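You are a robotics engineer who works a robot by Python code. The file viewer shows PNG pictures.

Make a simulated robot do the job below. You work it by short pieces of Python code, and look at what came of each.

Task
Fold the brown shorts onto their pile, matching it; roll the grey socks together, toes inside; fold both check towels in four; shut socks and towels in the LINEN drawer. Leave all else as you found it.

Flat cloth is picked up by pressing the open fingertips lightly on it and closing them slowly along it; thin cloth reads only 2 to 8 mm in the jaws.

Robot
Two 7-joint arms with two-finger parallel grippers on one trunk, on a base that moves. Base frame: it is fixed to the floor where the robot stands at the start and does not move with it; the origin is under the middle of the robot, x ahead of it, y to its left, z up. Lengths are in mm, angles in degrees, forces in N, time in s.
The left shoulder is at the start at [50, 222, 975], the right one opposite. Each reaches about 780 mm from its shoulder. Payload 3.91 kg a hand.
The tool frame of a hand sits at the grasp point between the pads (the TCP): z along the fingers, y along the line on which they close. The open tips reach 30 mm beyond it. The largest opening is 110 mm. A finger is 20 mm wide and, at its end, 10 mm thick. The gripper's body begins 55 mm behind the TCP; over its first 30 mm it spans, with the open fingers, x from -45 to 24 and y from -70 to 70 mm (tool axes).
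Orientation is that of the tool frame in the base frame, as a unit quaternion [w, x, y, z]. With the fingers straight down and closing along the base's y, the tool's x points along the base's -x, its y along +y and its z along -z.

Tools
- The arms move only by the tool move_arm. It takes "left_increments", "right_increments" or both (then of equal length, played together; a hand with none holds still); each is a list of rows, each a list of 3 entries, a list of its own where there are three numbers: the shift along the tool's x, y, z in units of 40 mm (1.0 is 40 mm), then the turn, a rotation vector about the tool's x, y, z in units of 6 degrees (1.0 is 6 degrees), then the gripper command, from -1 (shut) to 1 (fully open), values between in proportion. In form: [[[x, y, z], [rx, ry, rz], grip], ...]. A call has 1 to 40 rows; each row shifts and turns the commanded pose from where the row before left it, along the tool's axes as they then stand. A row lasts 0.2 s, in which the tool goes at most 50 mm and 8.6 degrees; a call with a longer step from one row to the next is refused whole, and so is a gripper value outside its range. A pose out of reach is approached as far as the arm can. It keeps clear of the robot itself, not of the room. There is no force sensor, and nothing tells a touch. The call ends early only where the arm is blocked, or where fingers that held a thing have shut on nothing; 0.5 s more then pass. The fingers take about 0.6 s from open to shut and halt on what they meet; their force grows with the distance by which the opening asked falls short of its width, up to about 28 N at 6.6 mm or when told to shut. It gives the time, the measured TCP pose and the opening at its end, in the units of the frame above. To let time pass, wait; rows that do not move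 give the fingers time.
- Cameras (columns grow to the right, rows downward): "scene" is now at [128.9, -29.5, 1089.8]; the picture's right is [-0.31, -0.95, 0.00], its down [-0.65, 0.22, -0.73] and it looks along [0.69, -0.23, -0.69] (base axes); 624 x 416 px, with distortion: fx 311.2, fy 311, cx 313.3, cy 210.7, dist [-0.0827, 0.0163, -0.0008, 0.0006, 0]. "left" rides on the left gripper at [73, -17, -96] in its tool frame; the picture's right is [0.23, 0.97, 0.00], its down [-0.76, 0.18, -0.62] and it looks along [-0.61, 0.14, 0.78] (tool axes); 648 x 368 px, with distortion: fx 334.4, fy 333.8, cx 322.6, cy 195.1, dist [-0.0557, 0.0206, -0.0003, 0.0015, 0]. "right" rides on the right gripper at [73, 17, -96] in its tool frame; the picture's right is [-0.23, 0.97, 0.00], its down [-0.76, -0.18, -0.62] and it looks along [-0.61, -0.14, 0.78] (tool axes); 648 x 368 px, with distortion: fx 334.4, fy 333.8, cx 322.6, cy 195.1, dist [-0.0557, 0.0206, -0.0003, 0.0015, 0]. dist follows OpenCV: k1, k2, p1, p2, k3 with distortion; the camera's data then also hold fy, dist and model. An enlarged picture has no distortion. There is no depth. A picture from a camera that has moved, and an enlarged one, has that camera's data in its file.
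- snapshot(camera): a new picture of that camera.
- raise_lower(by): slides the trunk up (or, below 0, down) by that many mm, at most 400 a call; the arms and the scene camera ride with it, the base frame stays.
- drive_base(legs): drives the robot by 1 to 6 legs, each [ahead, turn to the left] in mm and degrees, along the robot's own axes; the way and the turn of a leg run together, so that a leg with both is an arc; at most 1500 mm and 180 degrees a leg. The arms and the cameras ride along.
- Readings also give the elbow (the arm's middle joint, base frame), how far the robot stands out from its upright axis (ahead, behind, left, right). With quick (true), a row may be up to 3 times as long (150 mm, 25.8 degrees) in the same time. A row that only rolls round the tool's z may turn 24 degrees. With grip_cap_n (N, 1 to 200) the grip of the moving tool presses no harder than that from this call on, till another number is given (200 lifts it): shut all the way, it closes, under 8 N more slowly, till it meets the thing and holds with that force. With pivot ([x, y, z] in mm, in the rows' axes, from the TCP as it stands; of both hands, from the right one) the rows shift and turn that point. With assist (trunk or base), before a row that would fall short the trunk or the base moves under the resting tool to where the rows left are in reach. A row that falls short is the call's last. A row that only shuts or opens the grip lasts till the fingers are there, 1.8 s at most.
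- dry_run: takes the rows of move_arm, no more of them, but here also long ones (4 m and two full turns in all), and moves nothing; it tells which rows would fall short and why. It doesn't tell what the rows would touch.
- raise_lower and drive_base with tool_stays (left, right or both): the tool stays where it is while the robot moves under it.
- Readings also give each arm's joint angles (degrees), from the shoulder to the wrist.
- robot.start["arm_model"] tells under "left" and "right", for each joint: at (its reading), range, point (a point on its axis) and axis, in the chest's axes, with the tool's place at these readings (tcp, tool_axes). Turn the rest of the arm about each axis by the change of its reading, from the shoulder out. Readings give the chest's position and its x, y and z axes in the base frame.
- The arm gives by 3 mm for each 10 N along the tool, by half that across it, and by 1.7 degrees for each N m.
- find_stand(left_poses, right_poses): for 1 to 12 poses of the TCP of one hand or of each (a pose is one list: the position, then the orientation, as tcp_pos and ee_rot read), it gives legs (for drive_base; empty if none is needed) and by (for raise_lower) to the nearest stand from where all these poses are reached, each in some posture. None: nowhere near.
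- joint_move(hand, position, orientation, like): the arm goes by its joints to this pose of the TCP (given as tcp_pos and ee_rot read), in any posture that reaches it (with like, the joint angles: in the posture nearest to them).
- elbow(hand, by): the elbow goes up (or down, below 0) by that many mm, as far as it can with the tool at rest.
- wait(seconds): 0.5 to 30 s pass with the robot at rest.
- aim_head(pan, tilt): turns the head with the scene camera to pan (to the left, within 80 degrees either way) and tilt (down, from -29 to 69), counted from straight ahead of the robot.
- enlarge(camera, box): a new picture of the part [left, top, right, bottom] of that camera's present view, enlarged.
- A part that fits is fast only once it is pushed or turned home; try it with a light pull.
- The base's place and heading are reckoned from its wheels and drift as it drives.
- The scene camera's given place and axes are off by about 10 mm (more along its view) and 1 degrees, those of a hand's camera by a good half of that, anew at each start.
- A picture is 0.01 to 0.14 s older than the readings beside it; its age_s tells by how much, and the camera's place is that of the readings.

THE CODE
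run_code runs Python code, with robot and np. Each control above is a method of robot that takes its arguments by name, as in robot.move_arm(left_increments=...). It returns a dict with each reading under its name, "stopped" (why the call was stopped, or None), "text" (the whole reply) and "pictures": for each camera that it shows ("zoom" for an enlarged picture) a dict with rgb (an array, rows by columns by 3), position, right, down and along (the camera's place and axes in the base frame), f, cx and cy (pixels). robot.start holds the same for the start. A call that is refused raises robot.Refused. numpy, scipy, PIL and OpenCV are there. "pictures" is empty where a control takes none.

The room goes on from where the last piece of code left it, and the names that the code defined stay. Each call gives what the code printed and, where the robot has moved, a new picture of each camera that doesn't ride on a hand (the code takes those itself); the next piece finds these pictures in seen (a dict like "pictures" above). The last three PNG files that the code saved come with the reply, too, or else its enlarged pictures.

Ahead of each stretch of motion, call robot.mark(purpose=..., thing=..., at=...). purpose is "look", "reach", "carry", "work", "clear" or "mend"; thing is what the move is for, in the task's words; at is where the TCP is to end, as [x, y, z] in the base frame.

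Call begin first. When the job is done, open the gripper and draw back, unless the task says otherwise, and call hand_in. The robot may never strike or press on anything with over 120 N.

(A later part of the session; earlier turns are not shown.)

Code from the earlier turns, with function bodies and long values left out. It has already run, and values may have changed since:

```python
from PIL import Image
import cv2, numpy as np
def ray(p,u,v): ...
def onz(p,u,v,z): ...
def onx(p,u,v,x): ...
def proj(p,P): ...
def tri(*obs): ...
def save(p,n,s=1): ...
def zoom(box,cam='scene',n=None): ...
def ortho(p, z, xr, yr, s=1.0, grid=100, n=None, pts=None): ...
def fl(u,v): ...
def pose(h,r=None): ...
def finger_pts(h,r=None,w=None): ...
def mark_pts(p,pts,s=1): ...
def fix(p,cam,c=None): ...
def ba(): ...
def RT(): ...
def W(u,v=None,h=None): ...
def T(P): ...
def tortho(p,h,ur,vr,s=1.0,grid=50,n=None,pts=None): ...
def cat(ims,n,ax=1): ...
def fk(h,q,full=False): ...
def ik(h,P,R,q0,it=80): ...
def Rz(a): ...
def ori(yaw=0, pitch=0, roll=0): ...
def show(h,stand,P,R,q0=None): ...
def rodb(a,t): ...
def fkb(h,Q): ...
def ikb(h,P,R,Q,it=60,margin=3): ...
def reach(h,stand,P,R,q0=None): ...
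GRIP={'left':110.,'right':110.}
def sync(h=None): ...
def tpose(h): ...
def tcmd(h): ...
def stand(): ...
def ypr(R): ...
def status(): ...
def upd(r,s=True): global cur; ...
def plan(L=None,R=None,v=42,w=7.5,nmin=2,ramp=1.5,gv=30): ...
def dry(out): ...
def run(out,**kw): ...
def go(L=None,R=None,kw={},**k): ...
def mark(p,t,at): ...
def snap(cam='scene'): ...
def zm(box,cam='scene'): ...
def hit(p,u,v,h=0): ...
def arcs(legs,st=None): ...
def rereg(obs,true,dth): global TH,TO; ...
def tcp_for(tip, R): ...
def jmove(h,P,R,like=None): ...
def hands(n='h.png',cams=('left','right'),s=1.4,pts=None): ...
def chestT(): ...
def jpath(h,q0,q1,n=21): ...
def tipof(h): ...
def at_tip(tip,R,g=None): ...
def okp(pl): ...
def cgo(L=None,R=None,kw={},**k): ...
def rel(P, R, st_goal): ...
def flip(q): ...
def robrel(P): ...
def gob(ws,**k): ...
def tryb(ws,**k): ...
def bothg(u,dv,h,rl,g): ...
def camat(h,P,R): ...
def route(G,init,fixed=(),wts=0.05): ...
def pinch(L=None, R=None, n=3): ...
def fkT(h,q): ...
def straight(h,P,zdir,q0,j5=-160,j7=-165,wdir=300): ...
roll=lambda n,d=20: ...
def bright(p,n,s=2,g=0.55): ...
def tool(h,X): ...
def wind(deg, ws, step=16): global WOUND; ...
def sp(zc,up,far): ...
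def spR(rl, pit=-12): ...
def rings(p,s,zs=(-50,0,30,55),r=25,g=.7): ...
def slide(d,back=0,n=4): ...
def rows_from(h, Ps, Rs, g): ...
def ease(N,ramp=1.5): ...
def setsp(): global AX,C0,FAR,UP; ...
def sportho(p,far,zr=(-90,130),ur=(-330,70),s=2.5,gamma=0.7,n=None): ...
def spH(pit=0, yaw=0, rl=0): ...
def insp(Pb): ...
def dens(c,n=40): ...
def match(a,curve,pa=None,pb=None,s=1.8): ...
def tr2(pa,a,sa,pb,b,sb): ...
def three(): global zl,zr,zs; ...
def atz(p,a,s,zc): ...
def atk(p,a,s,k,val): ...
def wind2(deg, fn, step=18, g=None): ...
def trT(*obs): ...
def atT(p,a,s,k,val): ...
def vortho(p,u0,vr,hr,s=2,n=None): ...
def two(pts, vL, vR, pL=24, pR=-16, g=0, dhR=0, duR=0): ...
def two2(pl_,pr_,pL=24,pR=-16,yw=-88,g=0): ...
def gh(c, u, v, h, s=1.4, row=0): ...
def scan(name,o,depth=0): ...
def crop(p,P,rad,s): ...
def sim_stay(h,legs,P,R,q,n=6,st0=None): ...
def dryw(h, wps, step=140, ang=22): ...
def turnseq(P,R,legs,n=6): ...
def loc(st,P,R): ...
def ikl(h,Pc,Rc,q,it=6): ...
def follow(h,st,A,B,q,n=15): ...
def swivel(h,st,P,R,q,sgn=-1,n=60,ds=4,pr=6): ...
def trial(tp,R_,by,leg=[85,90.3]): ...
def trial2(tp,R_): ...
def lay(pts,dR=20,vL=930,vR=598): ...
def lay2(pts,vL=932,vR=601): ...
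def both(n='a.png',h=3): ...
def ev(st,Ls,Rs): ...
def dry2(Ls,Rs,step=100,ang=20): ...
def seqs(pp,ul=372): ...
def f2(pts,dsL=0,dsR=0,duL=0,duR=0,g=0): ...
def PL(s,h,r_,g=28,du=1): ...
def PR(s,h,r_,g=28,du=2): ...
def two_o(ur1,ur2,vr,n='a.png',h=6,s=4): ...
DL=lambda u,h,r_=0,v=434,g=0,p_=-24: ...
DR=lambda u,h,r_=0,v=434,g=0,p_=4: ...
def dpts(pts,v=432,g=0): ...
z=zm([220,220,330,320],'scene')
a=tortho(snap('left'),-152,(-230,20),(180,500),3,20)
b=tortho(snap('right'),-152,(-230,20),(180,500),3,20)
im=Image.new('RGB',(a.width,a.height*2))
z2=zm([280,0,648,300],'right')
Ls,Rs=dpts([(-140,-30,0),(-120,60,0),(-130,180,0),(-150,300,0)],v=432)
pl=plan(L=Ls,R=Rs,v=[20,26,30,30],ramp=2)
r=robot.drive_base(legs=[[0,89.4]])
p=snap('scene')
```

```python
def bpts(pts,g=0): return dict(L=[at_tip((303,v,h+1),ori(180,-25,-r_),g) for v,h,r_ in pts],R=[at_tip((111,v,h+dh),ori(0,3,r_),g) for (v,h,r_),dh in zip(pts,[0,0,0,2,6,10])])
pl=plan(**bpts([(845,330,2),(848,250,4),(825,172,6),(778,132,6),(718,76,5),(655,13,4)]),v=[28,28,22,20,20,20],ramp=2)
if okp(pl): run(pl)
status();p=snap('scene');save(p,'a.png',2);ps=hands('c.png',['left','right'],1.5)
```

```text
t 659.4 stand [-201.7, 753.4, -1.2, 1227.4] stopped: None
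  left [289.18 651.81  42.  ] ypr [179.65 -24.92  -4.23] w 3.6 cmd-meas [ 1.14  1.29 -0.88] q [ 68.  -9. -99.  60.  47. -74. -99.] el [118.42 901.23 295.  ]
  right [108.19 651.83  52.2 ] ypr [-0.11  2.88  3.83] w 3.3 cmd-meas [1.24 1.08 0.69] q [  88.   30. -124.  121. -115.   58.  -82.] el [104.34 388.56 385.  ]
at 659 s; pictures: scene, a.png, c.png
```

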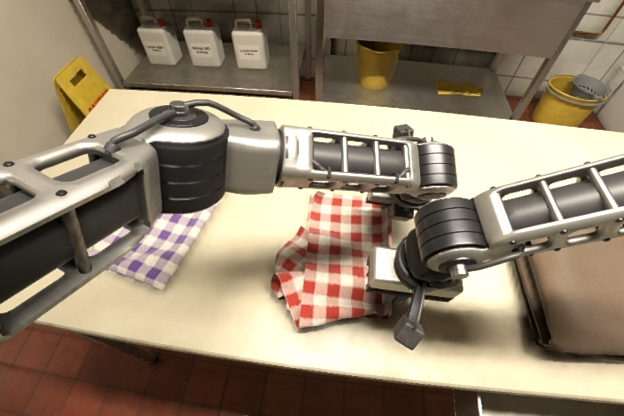

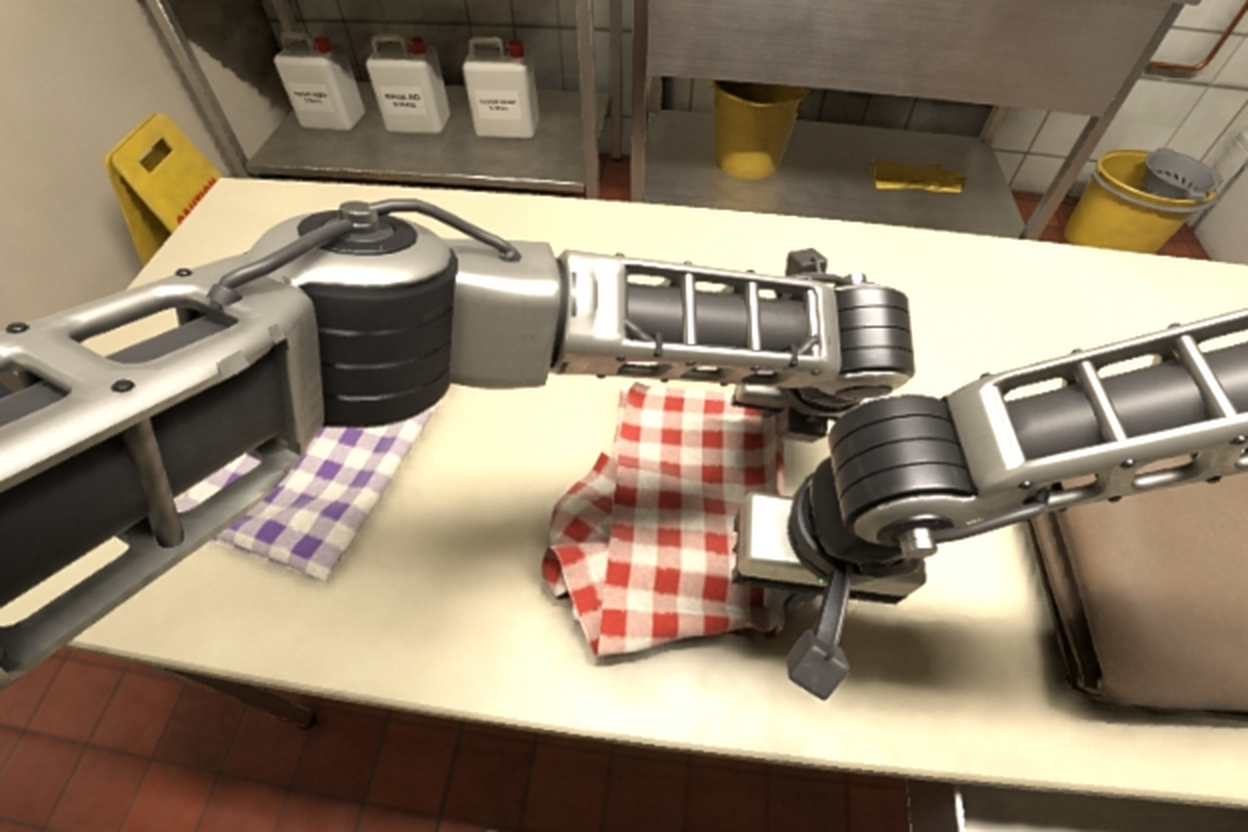

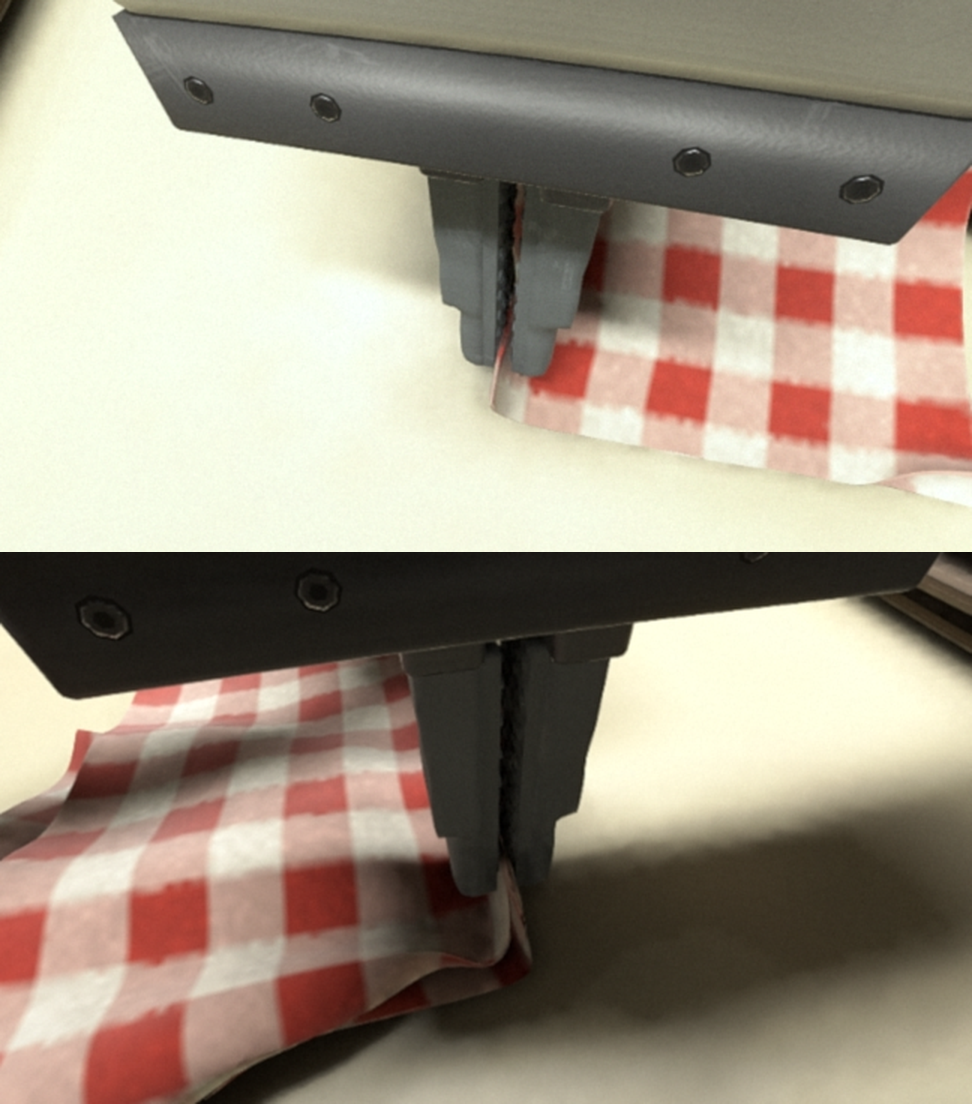

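```python
go(L=[(None,None,22)],R=[(None,None,22)],gv=12,ramp=0.01)
mark('mend','red check towel',(320,800,35))
pl=plan(L=[at_tip((301,655,50),ori(181,-23,-3),24),at_tip((315,780,110),ori(210,-12,0),30),at_tip((330,930,120),ori(250,8,0),36)],
        R=[at_tip((111,655,60),ori(-3,3,3),24),at_tip((150,660,110),ori(-45,0,3),30),at_tip((220,680,125),ori(-100,0,5),36)],v=[20,40,40],w=8)
if okp(pl): run(pl)
status();p=snap('scene');save(p,'a.png',2);ps=hands('c.png',['left','right'],1.5)
c=proj(p,W(np.array([[320,805,5.]])))[0];z=zm([int(c[0]-45),int(c[1]-30),int(c[0]+45),int(c[1]+30)],'scene');save(z,'b.png',2)
```

```text
t 669.2 stand [-201.7, 753.4, -1.3, 1228.6] stopped: None
  left [331.39 933.4  149.4 ] ypr [-110.25    8.07    0.01] w 34.6 cmd-meas [0.04 0.52 0.31] q [ 70.  34. -70.  73.  80. -91. -73.] el [  99.69 1117.34  328.  ]
  right [216.74 679.27 154.8 ] ypr [-100.47    0.02    4.86] w 34.3 cmd-meas [0.68 1.18 0.09] q [  95.   24. -108.  103.  -94.   73.   -1.] el [118.24 418.5  426.  ]
at 669 s; pictures: scene, a.png, c.png, b.png
```

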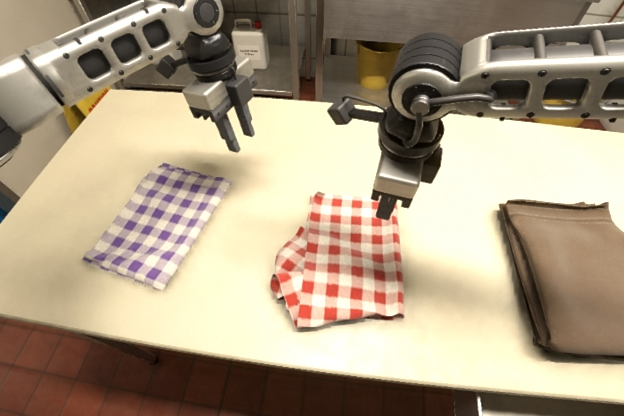

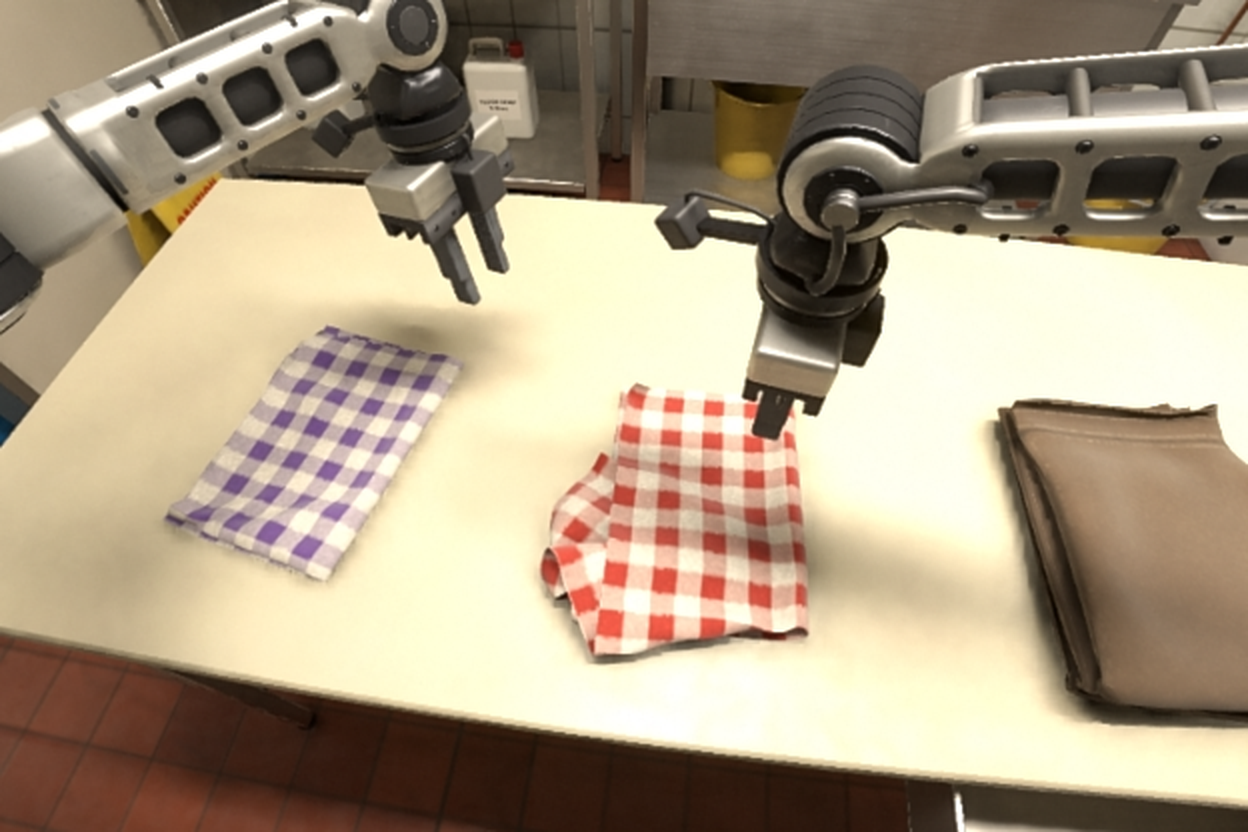

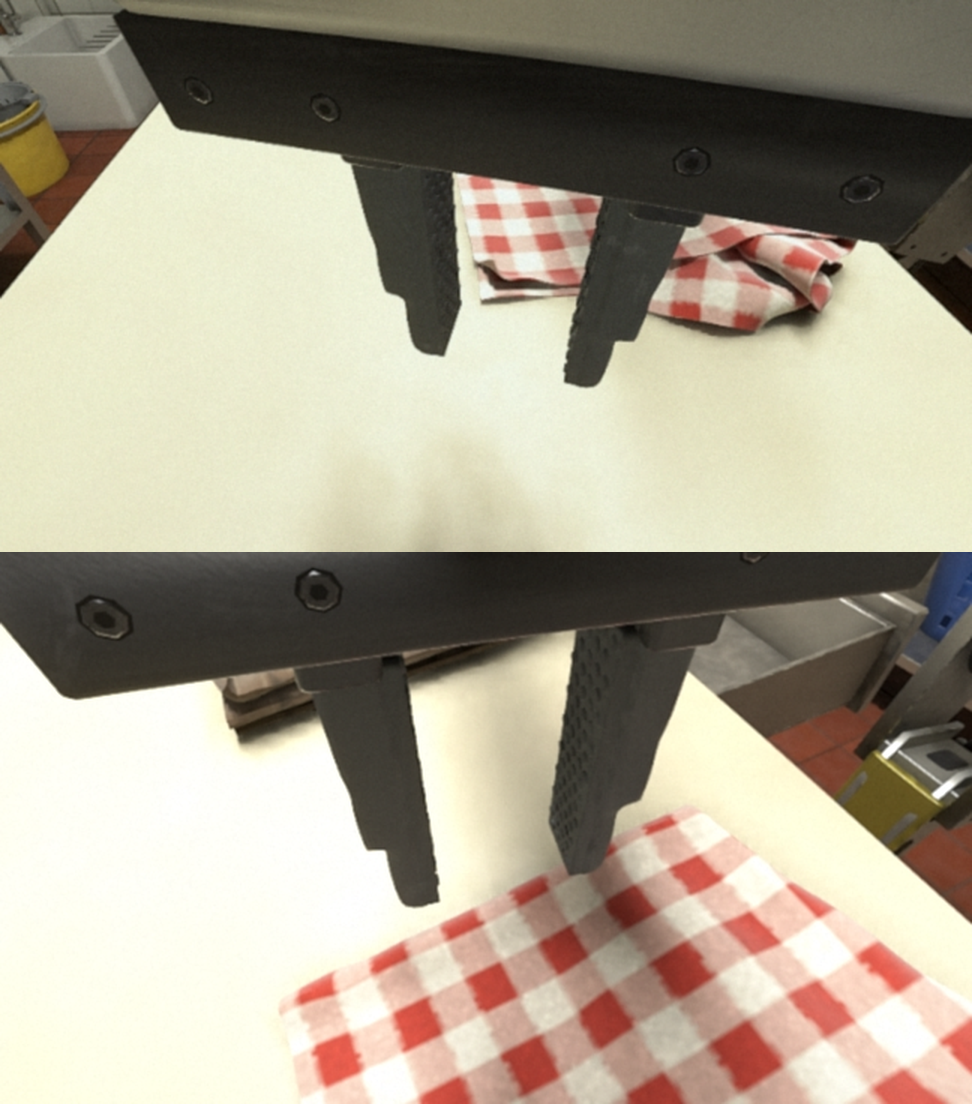

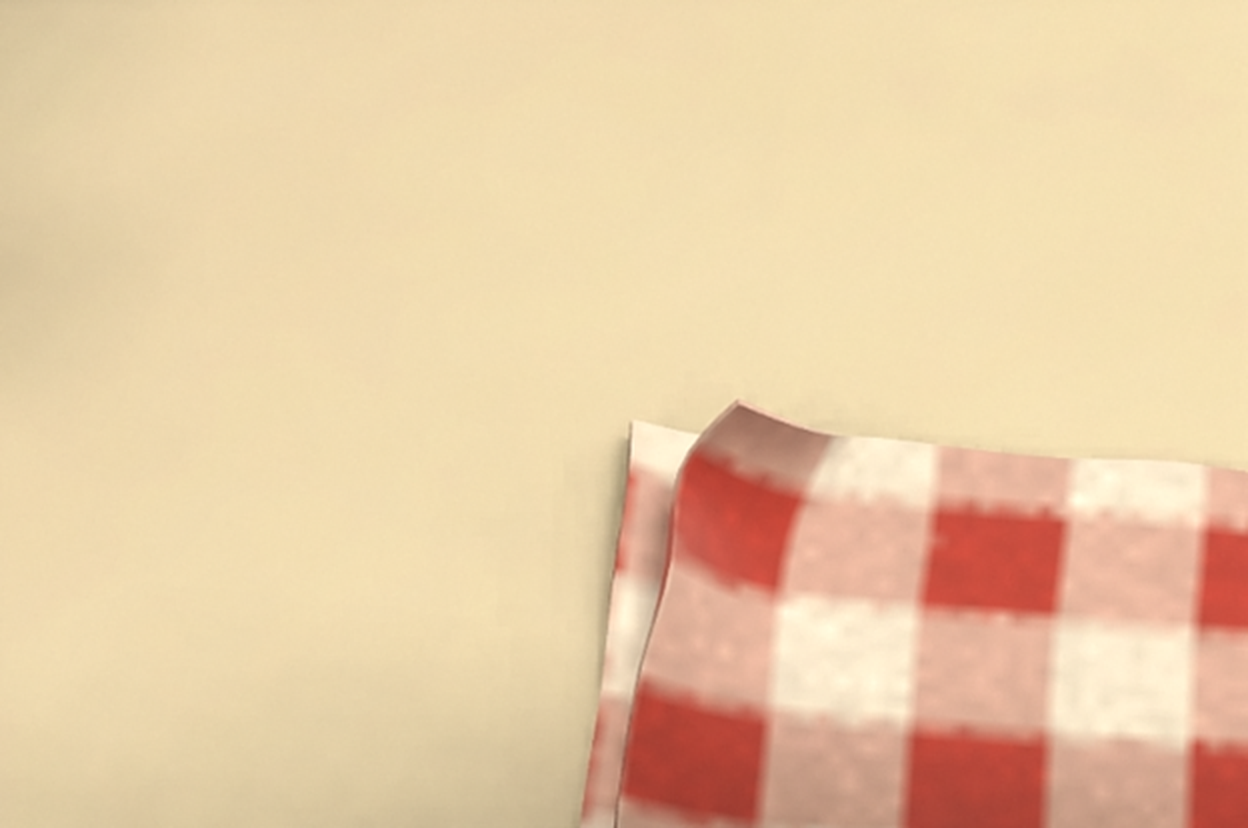

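```python
zl=zm([280,150,350,210],'left');save(zl,'a.png',2)
pl_=snap('left');print(zl['rgb'].shape)
print('B',trT((z,738/2,402/2),(pl_,648-481/1.5,368-265/1.5)),'D',trT((z,631/2,421/2),(pl_,648-481/1.5,368-303/1.5)), atT(z,(631,421),2,2,2),atT(z,(815,560),2,2,5))
```

```text
(372, 648, 3)
B (array([318.7, 788.8,  15.7]), [1.6, 1.6]) D (array([322.1, 806.6,   1.2]), [0.9, 0.9]) [322. 806.   2.] [298. 776.   5.]
at 669 s; pictures: a.png
```

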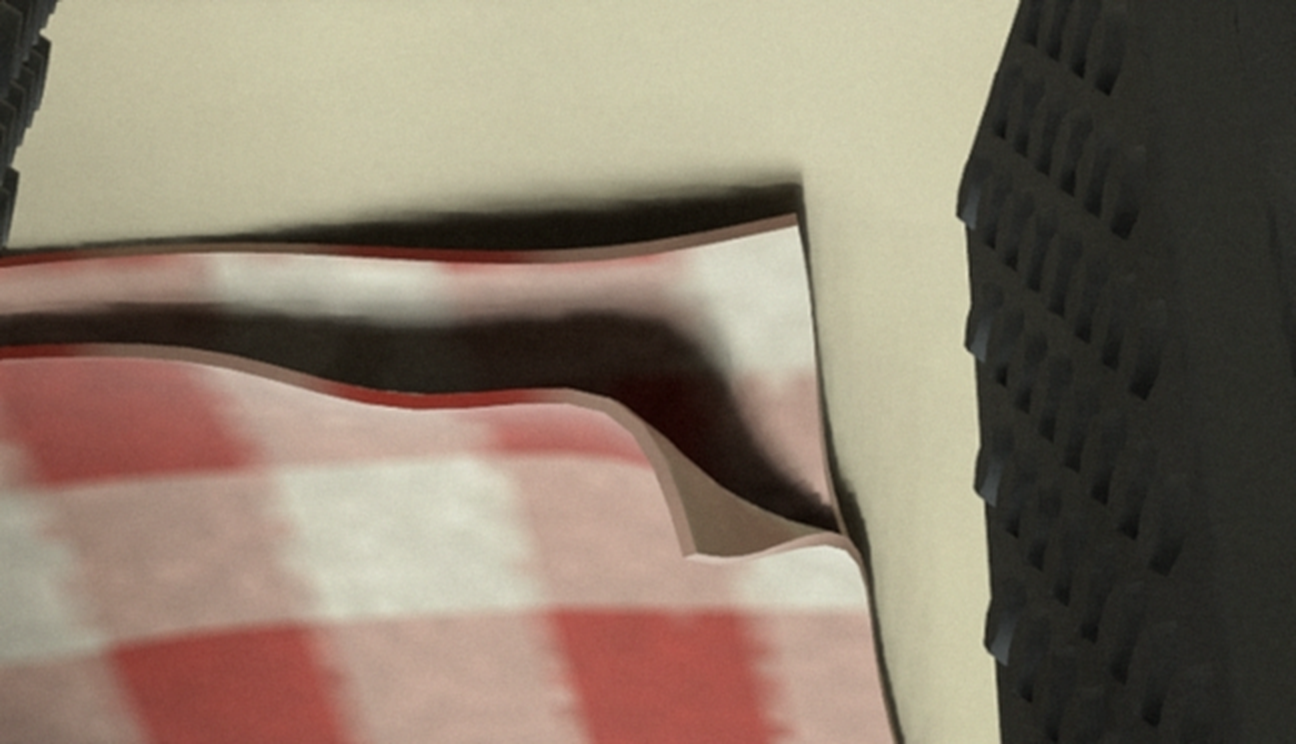

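```python
print(trT((z,738/2,402/2),(zl,688/2,556/2)),trT((z,631/2,421/2),(zl,797/2,218/2)))
RB=ori(-225,0,0);RD=ori(312,6,-4)
pl=plan(L=[at_tip((335,985,120),ori(280,10,-2),36),at_tip((325,1010,110),ori(305,8,-4),36)],
        R=[at_tip((280,745,105),ori(-170,0,3),35),at_tip((309,785,48),RB,34)],v=35,w=8)
if okp(pl): run(pl)
status();ps=hands('c.png',['right'],2)
tortho(snap('right'),5,(260,370),(735,845),6,10,n='a.png')
```

```text
(array([311.5, 789.3,  22.2]), [0.4, 0.4]) (array([321.5, 806.2,   2.6]), [0.4, 0.4])
t 673.2 stand [-201.7, 753.4, -1.3, 1229.7] stopped: None
  left [ 324.29 1013.72  139.4 ] ypr [-54.95   8.14  -3.79] w 34.6 cmd-meas [0.01 0.89 0.24] q [ 65.  46. -66.  78.  79. -86. -25.] el [  59.86 1169.08  323.  ]
  right [307.8  783.83  77.6 ] ypr [134.7    0.15   0.21] w 34.3 cmd-meas [1.2  1.17 0.4 ] q [  80.   -6. -105.   49.  -88.   73.  100.] el [131.11 572.24 352.  ]
at 673 s; pictures: scene, c.png, a.png
```

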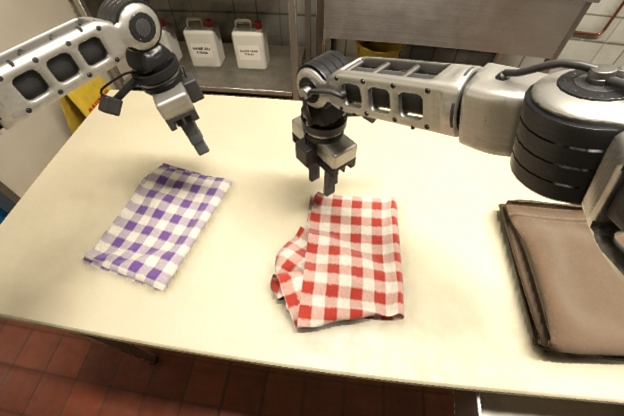

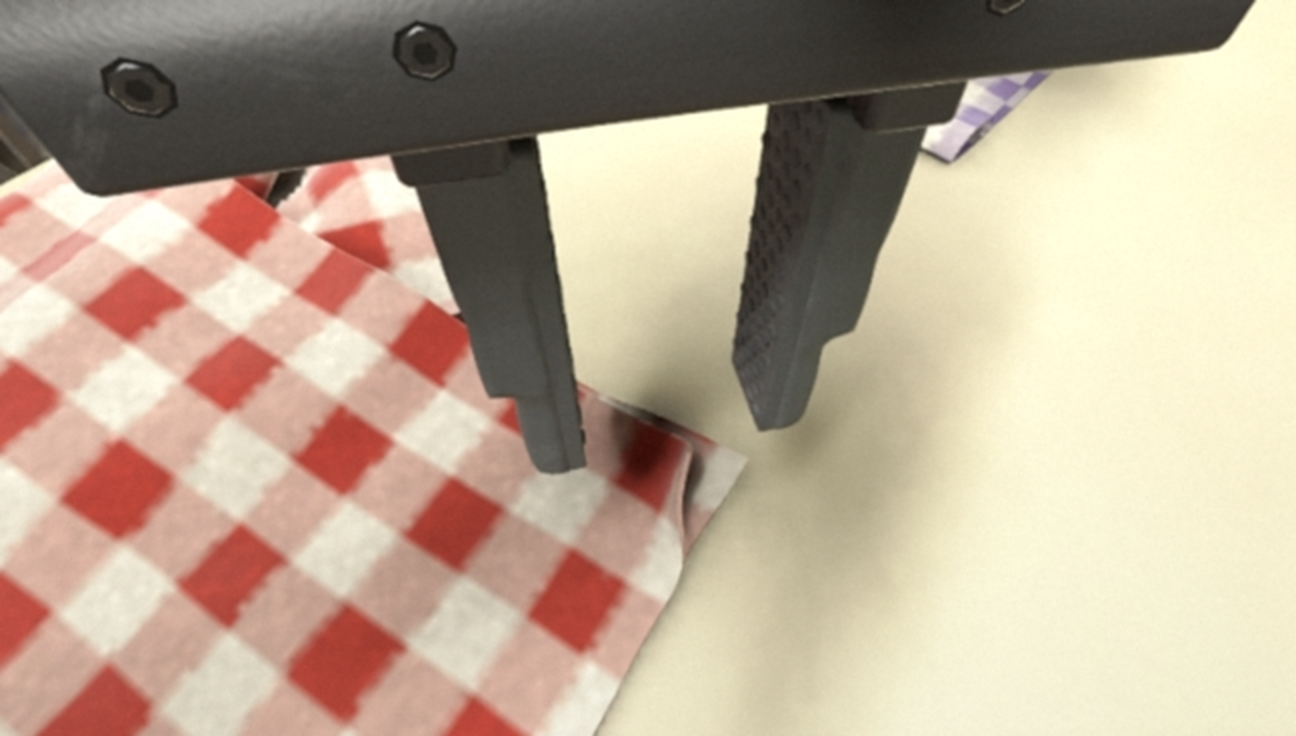

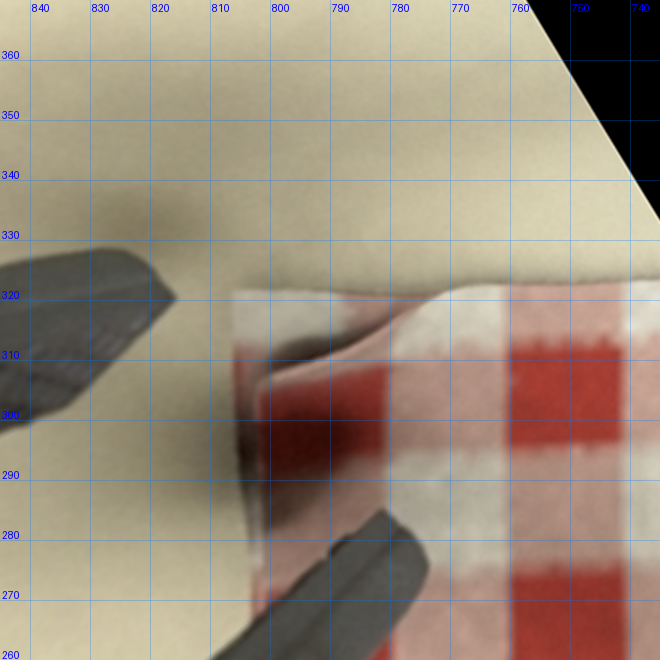

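```python
go(R=[at_tip((311,788,18),RB,34),at_tip((311,788,6.8),RB,34)],v=[22,9])
pinch(R=np.array([-4.5,-4.5,0]),n=4);status();ps=hands('a.png',['right'],2)
go(R=[at_tip((305,776,25),RB,0),at_tip((305,752,55),ori(-215,0,0),0)],v=18)
status();ps=hands('b.png',['right'],2)
z=zm([270,150,400,260],'scene');save(z,'c.png',2)
```

```text
t 675.6 stand [-201.7, 753.4, -1.2, 1229.6] stopped: None
  left [ 324.29 1013.72  139.5 ] ypr [-55.04   7.98  -3.75] w 34.6 cmd-meas [0.01 0.89 0.14] q [ 65.  46. -66.  78.  79. -86. -25.] el [  59.86 1169.08  323.  ]
  right [305.74 782.34  36.5 ] ypr [134.7   -0.05   0.1 ] w 1.7 cmd-meas [0.76 1.16 0.3 ] q [  75.   -8. -107.   43.  -90.   69.   97.] el [124.05 583.16 328.  ]
t 677.1 stand [-201.7, 753.4, -1.2, 1230.2] stopped: None
  left [ 324.26 1013.92  139.6 ] ypr [-55.11   8.15  -3.78] w 34.6 cmd-meas [0.04 0.69 0.04] q [ 65.  46. -66.  78.  79. -86. -25.] el [  59.86 1169.08  323.  ]
  right [304.1  751.45  84.6 ] ypr [144.96   0.11   0.04] w 1.7 cmd-meas [0.9  0.55 0.4 ] q [  82.    2. -107.   58.  -88.   72.   92.] el [136.88 534.67 365.  ]
at 677 s; pictures: scene, a.png, b.png, c.png
```

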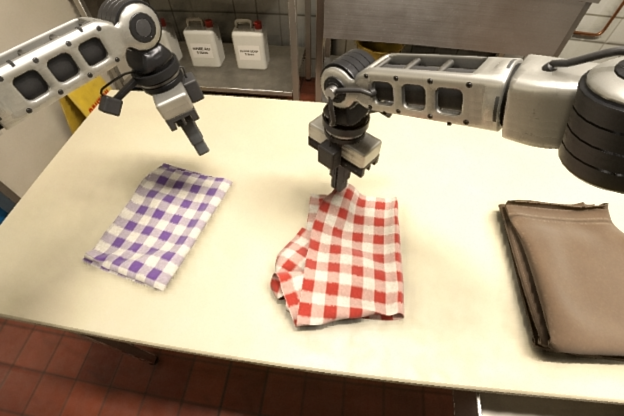

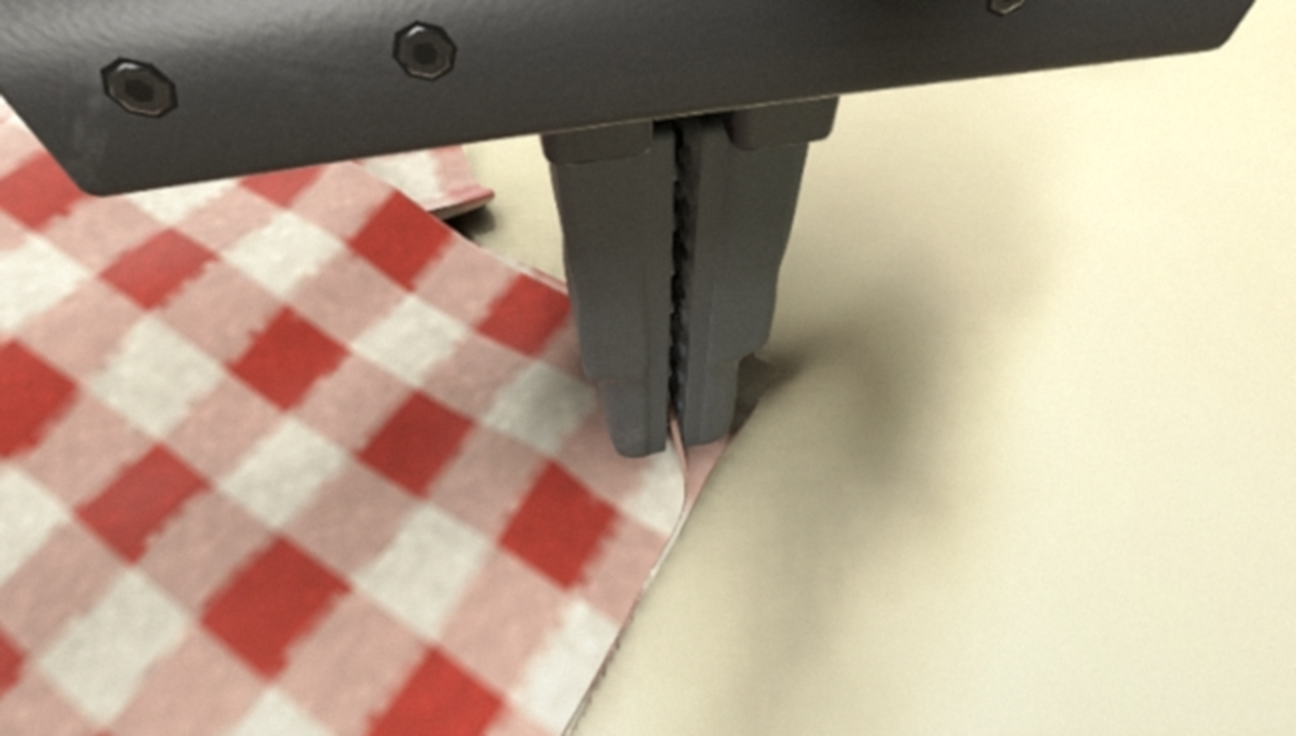

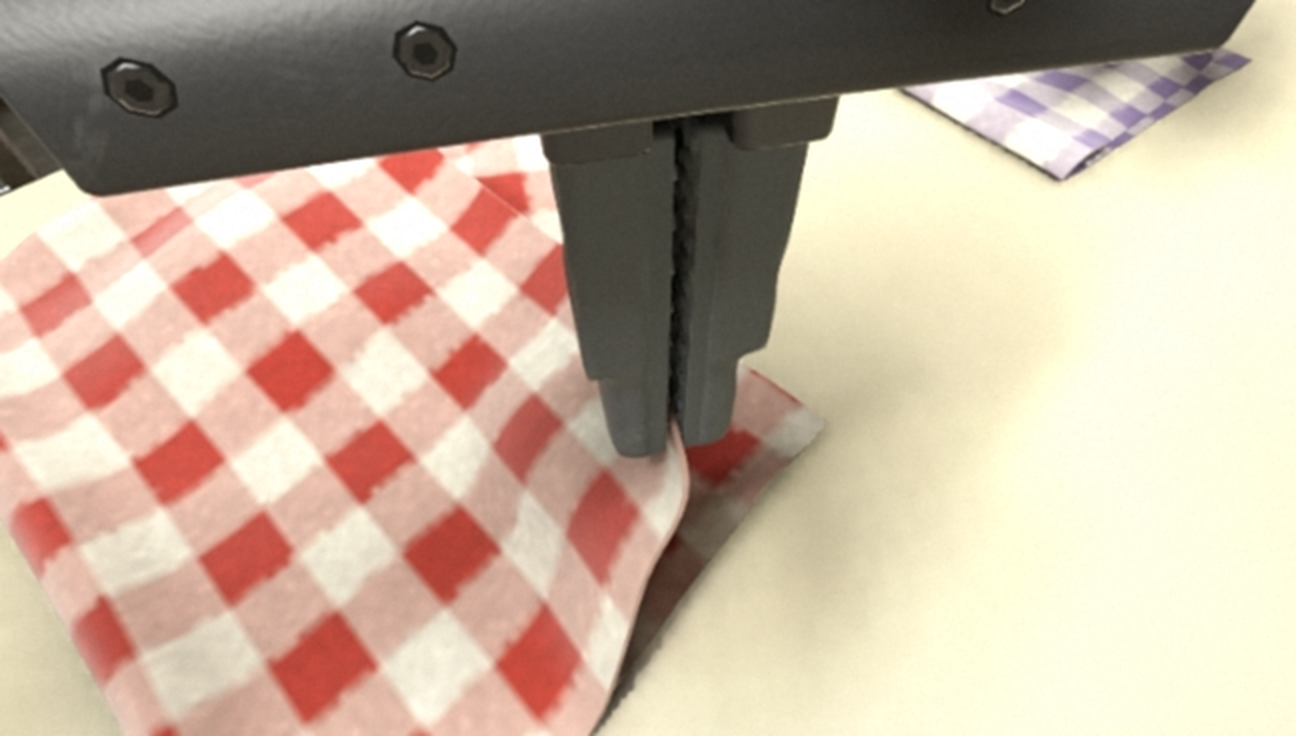

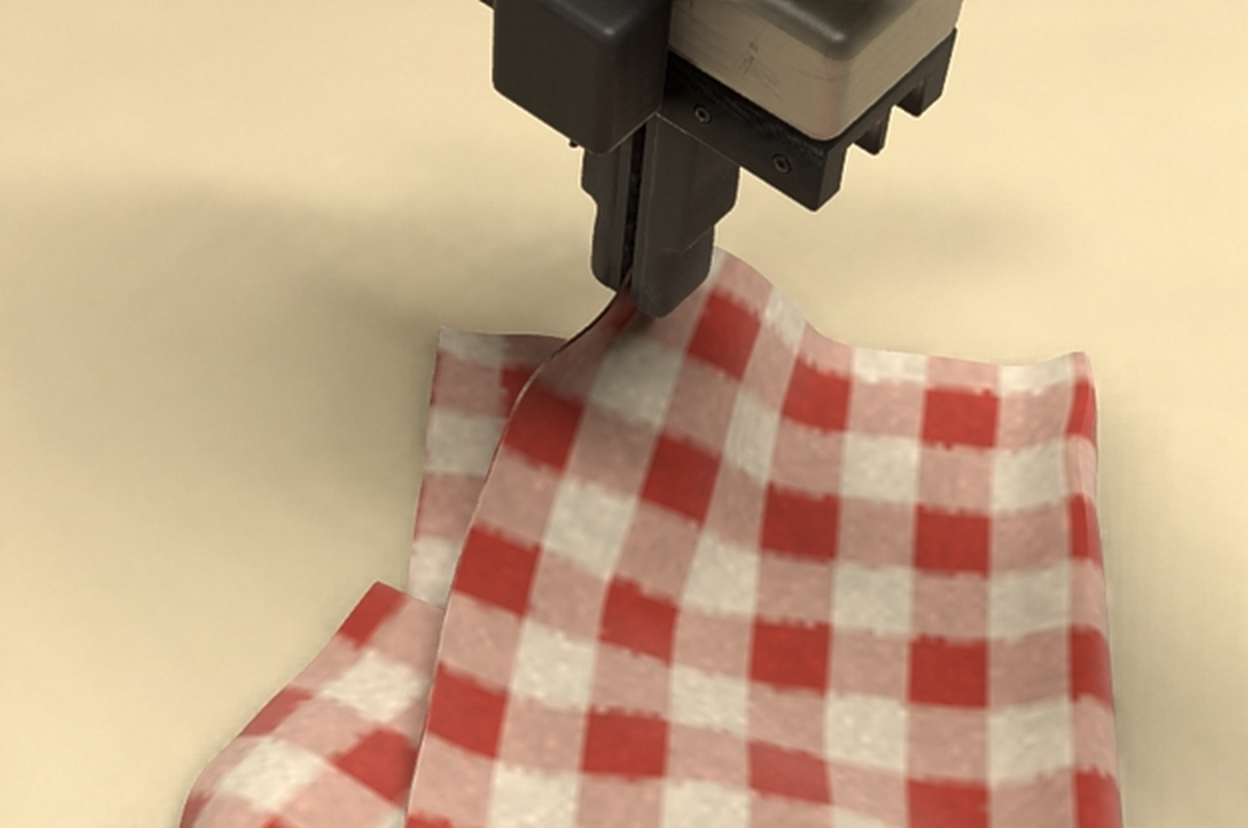

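```python
import time, inspect
status()
print(stand())
p=snap('scene'); save(p,'a.png',2)
```

```text
t 677.1 stand [-201.7, 753.4, -1.2, 1230.2] stopped: None
  left [ 324.26 1013.92  139.6 ] ypr [-55.11   8.15  -3.78] w 34.6 cmd-meas [0.04 0.69 0.04] q [ 65.  46. -66.  78.  79. -86. -25.] el [  59.86 1169.08  323.  ]
  right [304.1  751.45  84.6 ] ypr [144.96   0.11   0.04] w 1.7 cmd-meas [0.9  0.55 0.4 ] q [  82.    2. -107.   58.  -88.   72.   92.] el [136.88 534.67 365.  ]
(np.float64(-201.7), np.float64(753.4), np.float64(-1.2), 1230.2)
at 677 s; pictures: a.png
```

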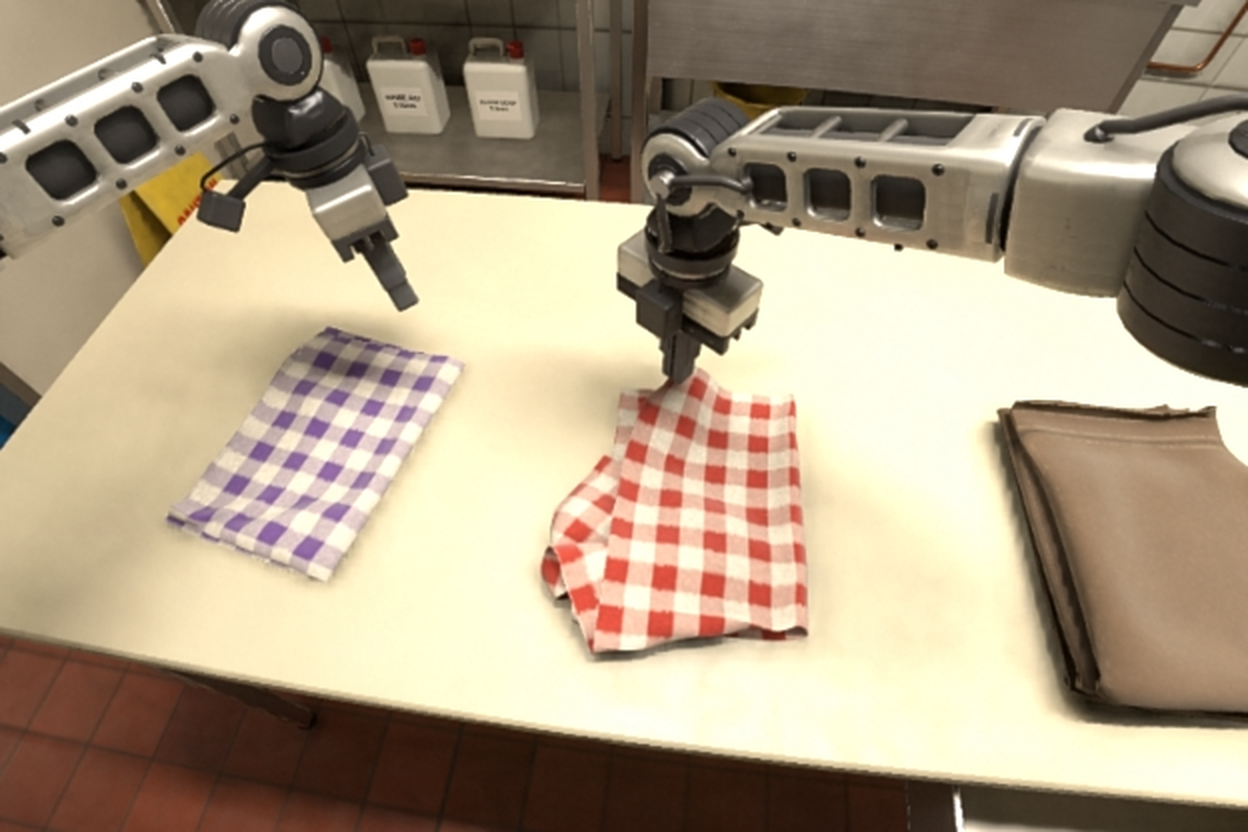

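```python
z=zm((255,160,435,340)); save(z,'z.png',1.5)
ps=hands('h.png',s=1.5)
tortho(z,2,(40,400),(580,940),2.5,n='o.png')
```

```text
at 677 s; pictures: z.png, h.png, o.png
```

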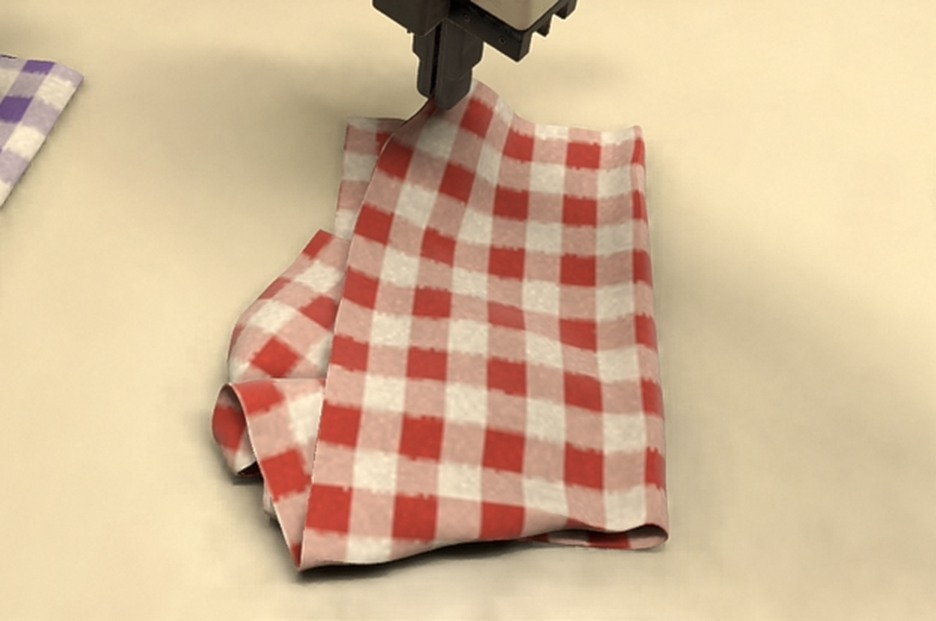

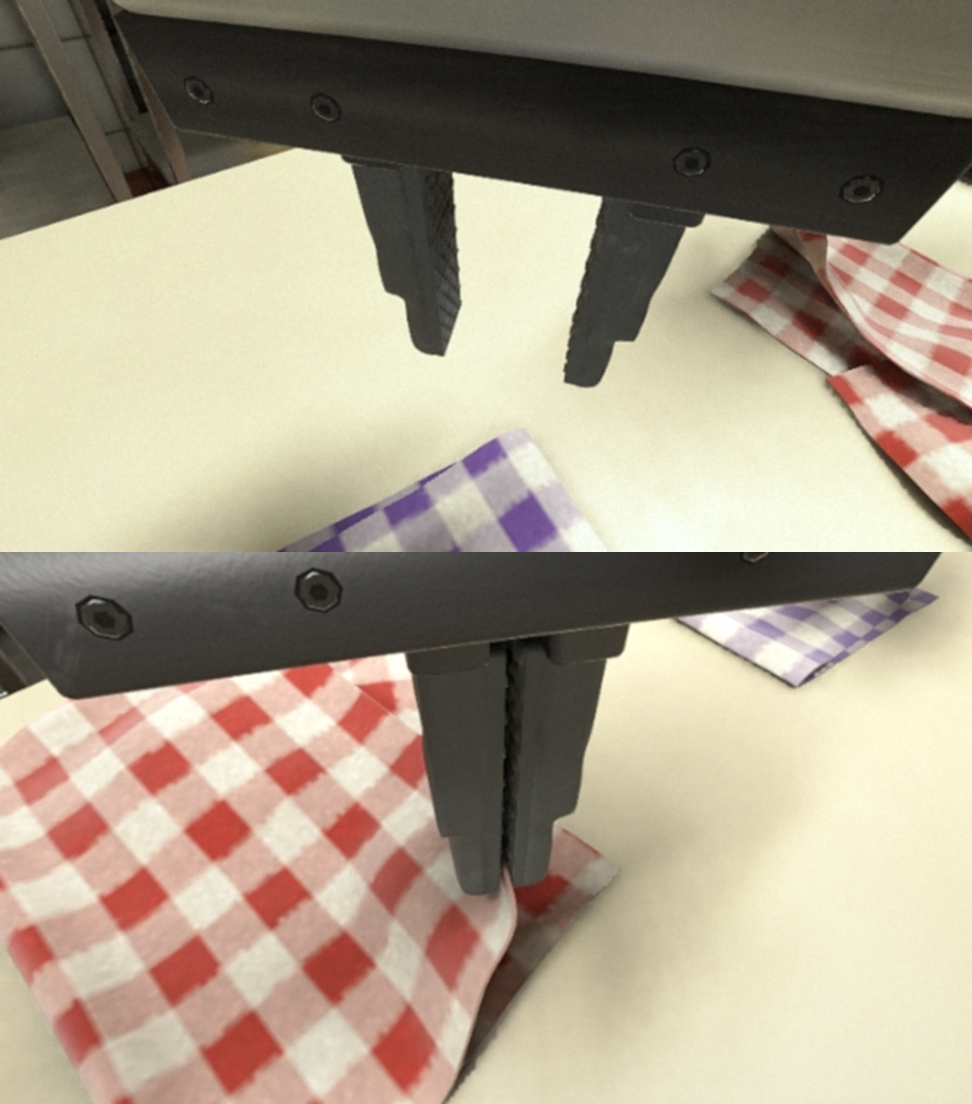

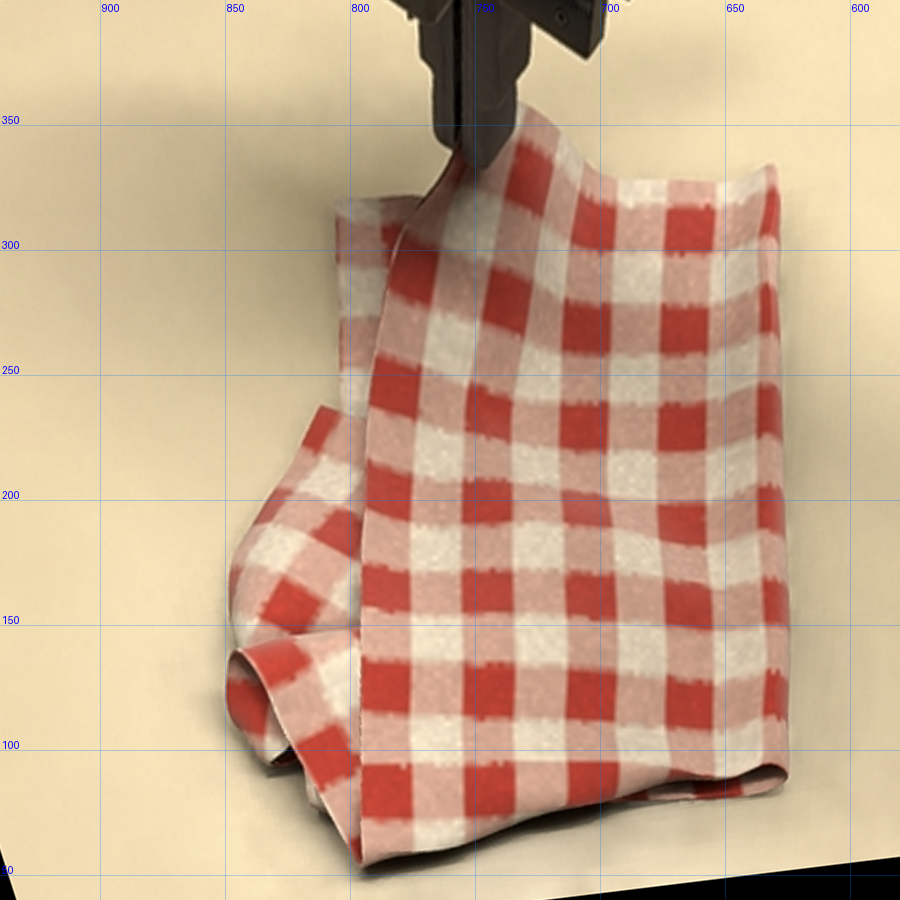

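```python
Rw=[at_tip((295,700,95),ori(-185,0,0),0),at_tip((290,640,125),ori(-145,-5,0),0),at_tip((290,595,135),ori(-100,-10,0),0)]
Lw=[at_tip((325,985,105),ori(307,8,-4),35),at_tip((321,910,85),ori(310,8,-4),35),at_tip((314,802,45),ori(313,8,-4),35)]
pl=plan(L=Lw,R=Rw,v=32)
print(dryw('left',Lw+[at_tip((312.7,797.4,2),ori(313,8,-4),35)]))
if okp(pl):
    mark('mend','red check towel',(314,802,75))
    run(pl);status()
    z=zm((255,140,465,340)); save(z,'z.png',1.5)
    ps=hands('h.png',s=1.5)
    tortho(ps['left'],1.5,(240,380),(730,880),5,10,n='o.png')
```

```text
([1, 2, 3, 4], 'left hand would fall short: row 4 (row 4: the arm would meet the other arm; short by 30.0 mm and 0.0 degrees; the last pose is in reach with the trunk moved by -50.0 mm; with assist the robot looks for a place from which the rows are in reach)')
t 680.9 stand [-201.7, 753.4, -1.2, 1229.1] stopped: None
  left [312.23 805.46  74.2 ] ypr [-47.09   8.06  -4.23] w 34.6 cmd-meas [0.44 1.01 0.44] q [ 62.  19. -73.  72.  66. -80.   4.] el [ 109.36 1046.94  278.  ]
  right [287.7  589.15 164.4 ] ypr [-100.05  -10.22   -0.01] w 1.7 cmd-meas [1.4  0.72 0.14] q [  91.   38. -102.   89.  -84.   70.  -32.] el [ 83.1  354.23 407.  ]
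at 681 s; pictures: scene, z.png, h.png, o.png
```

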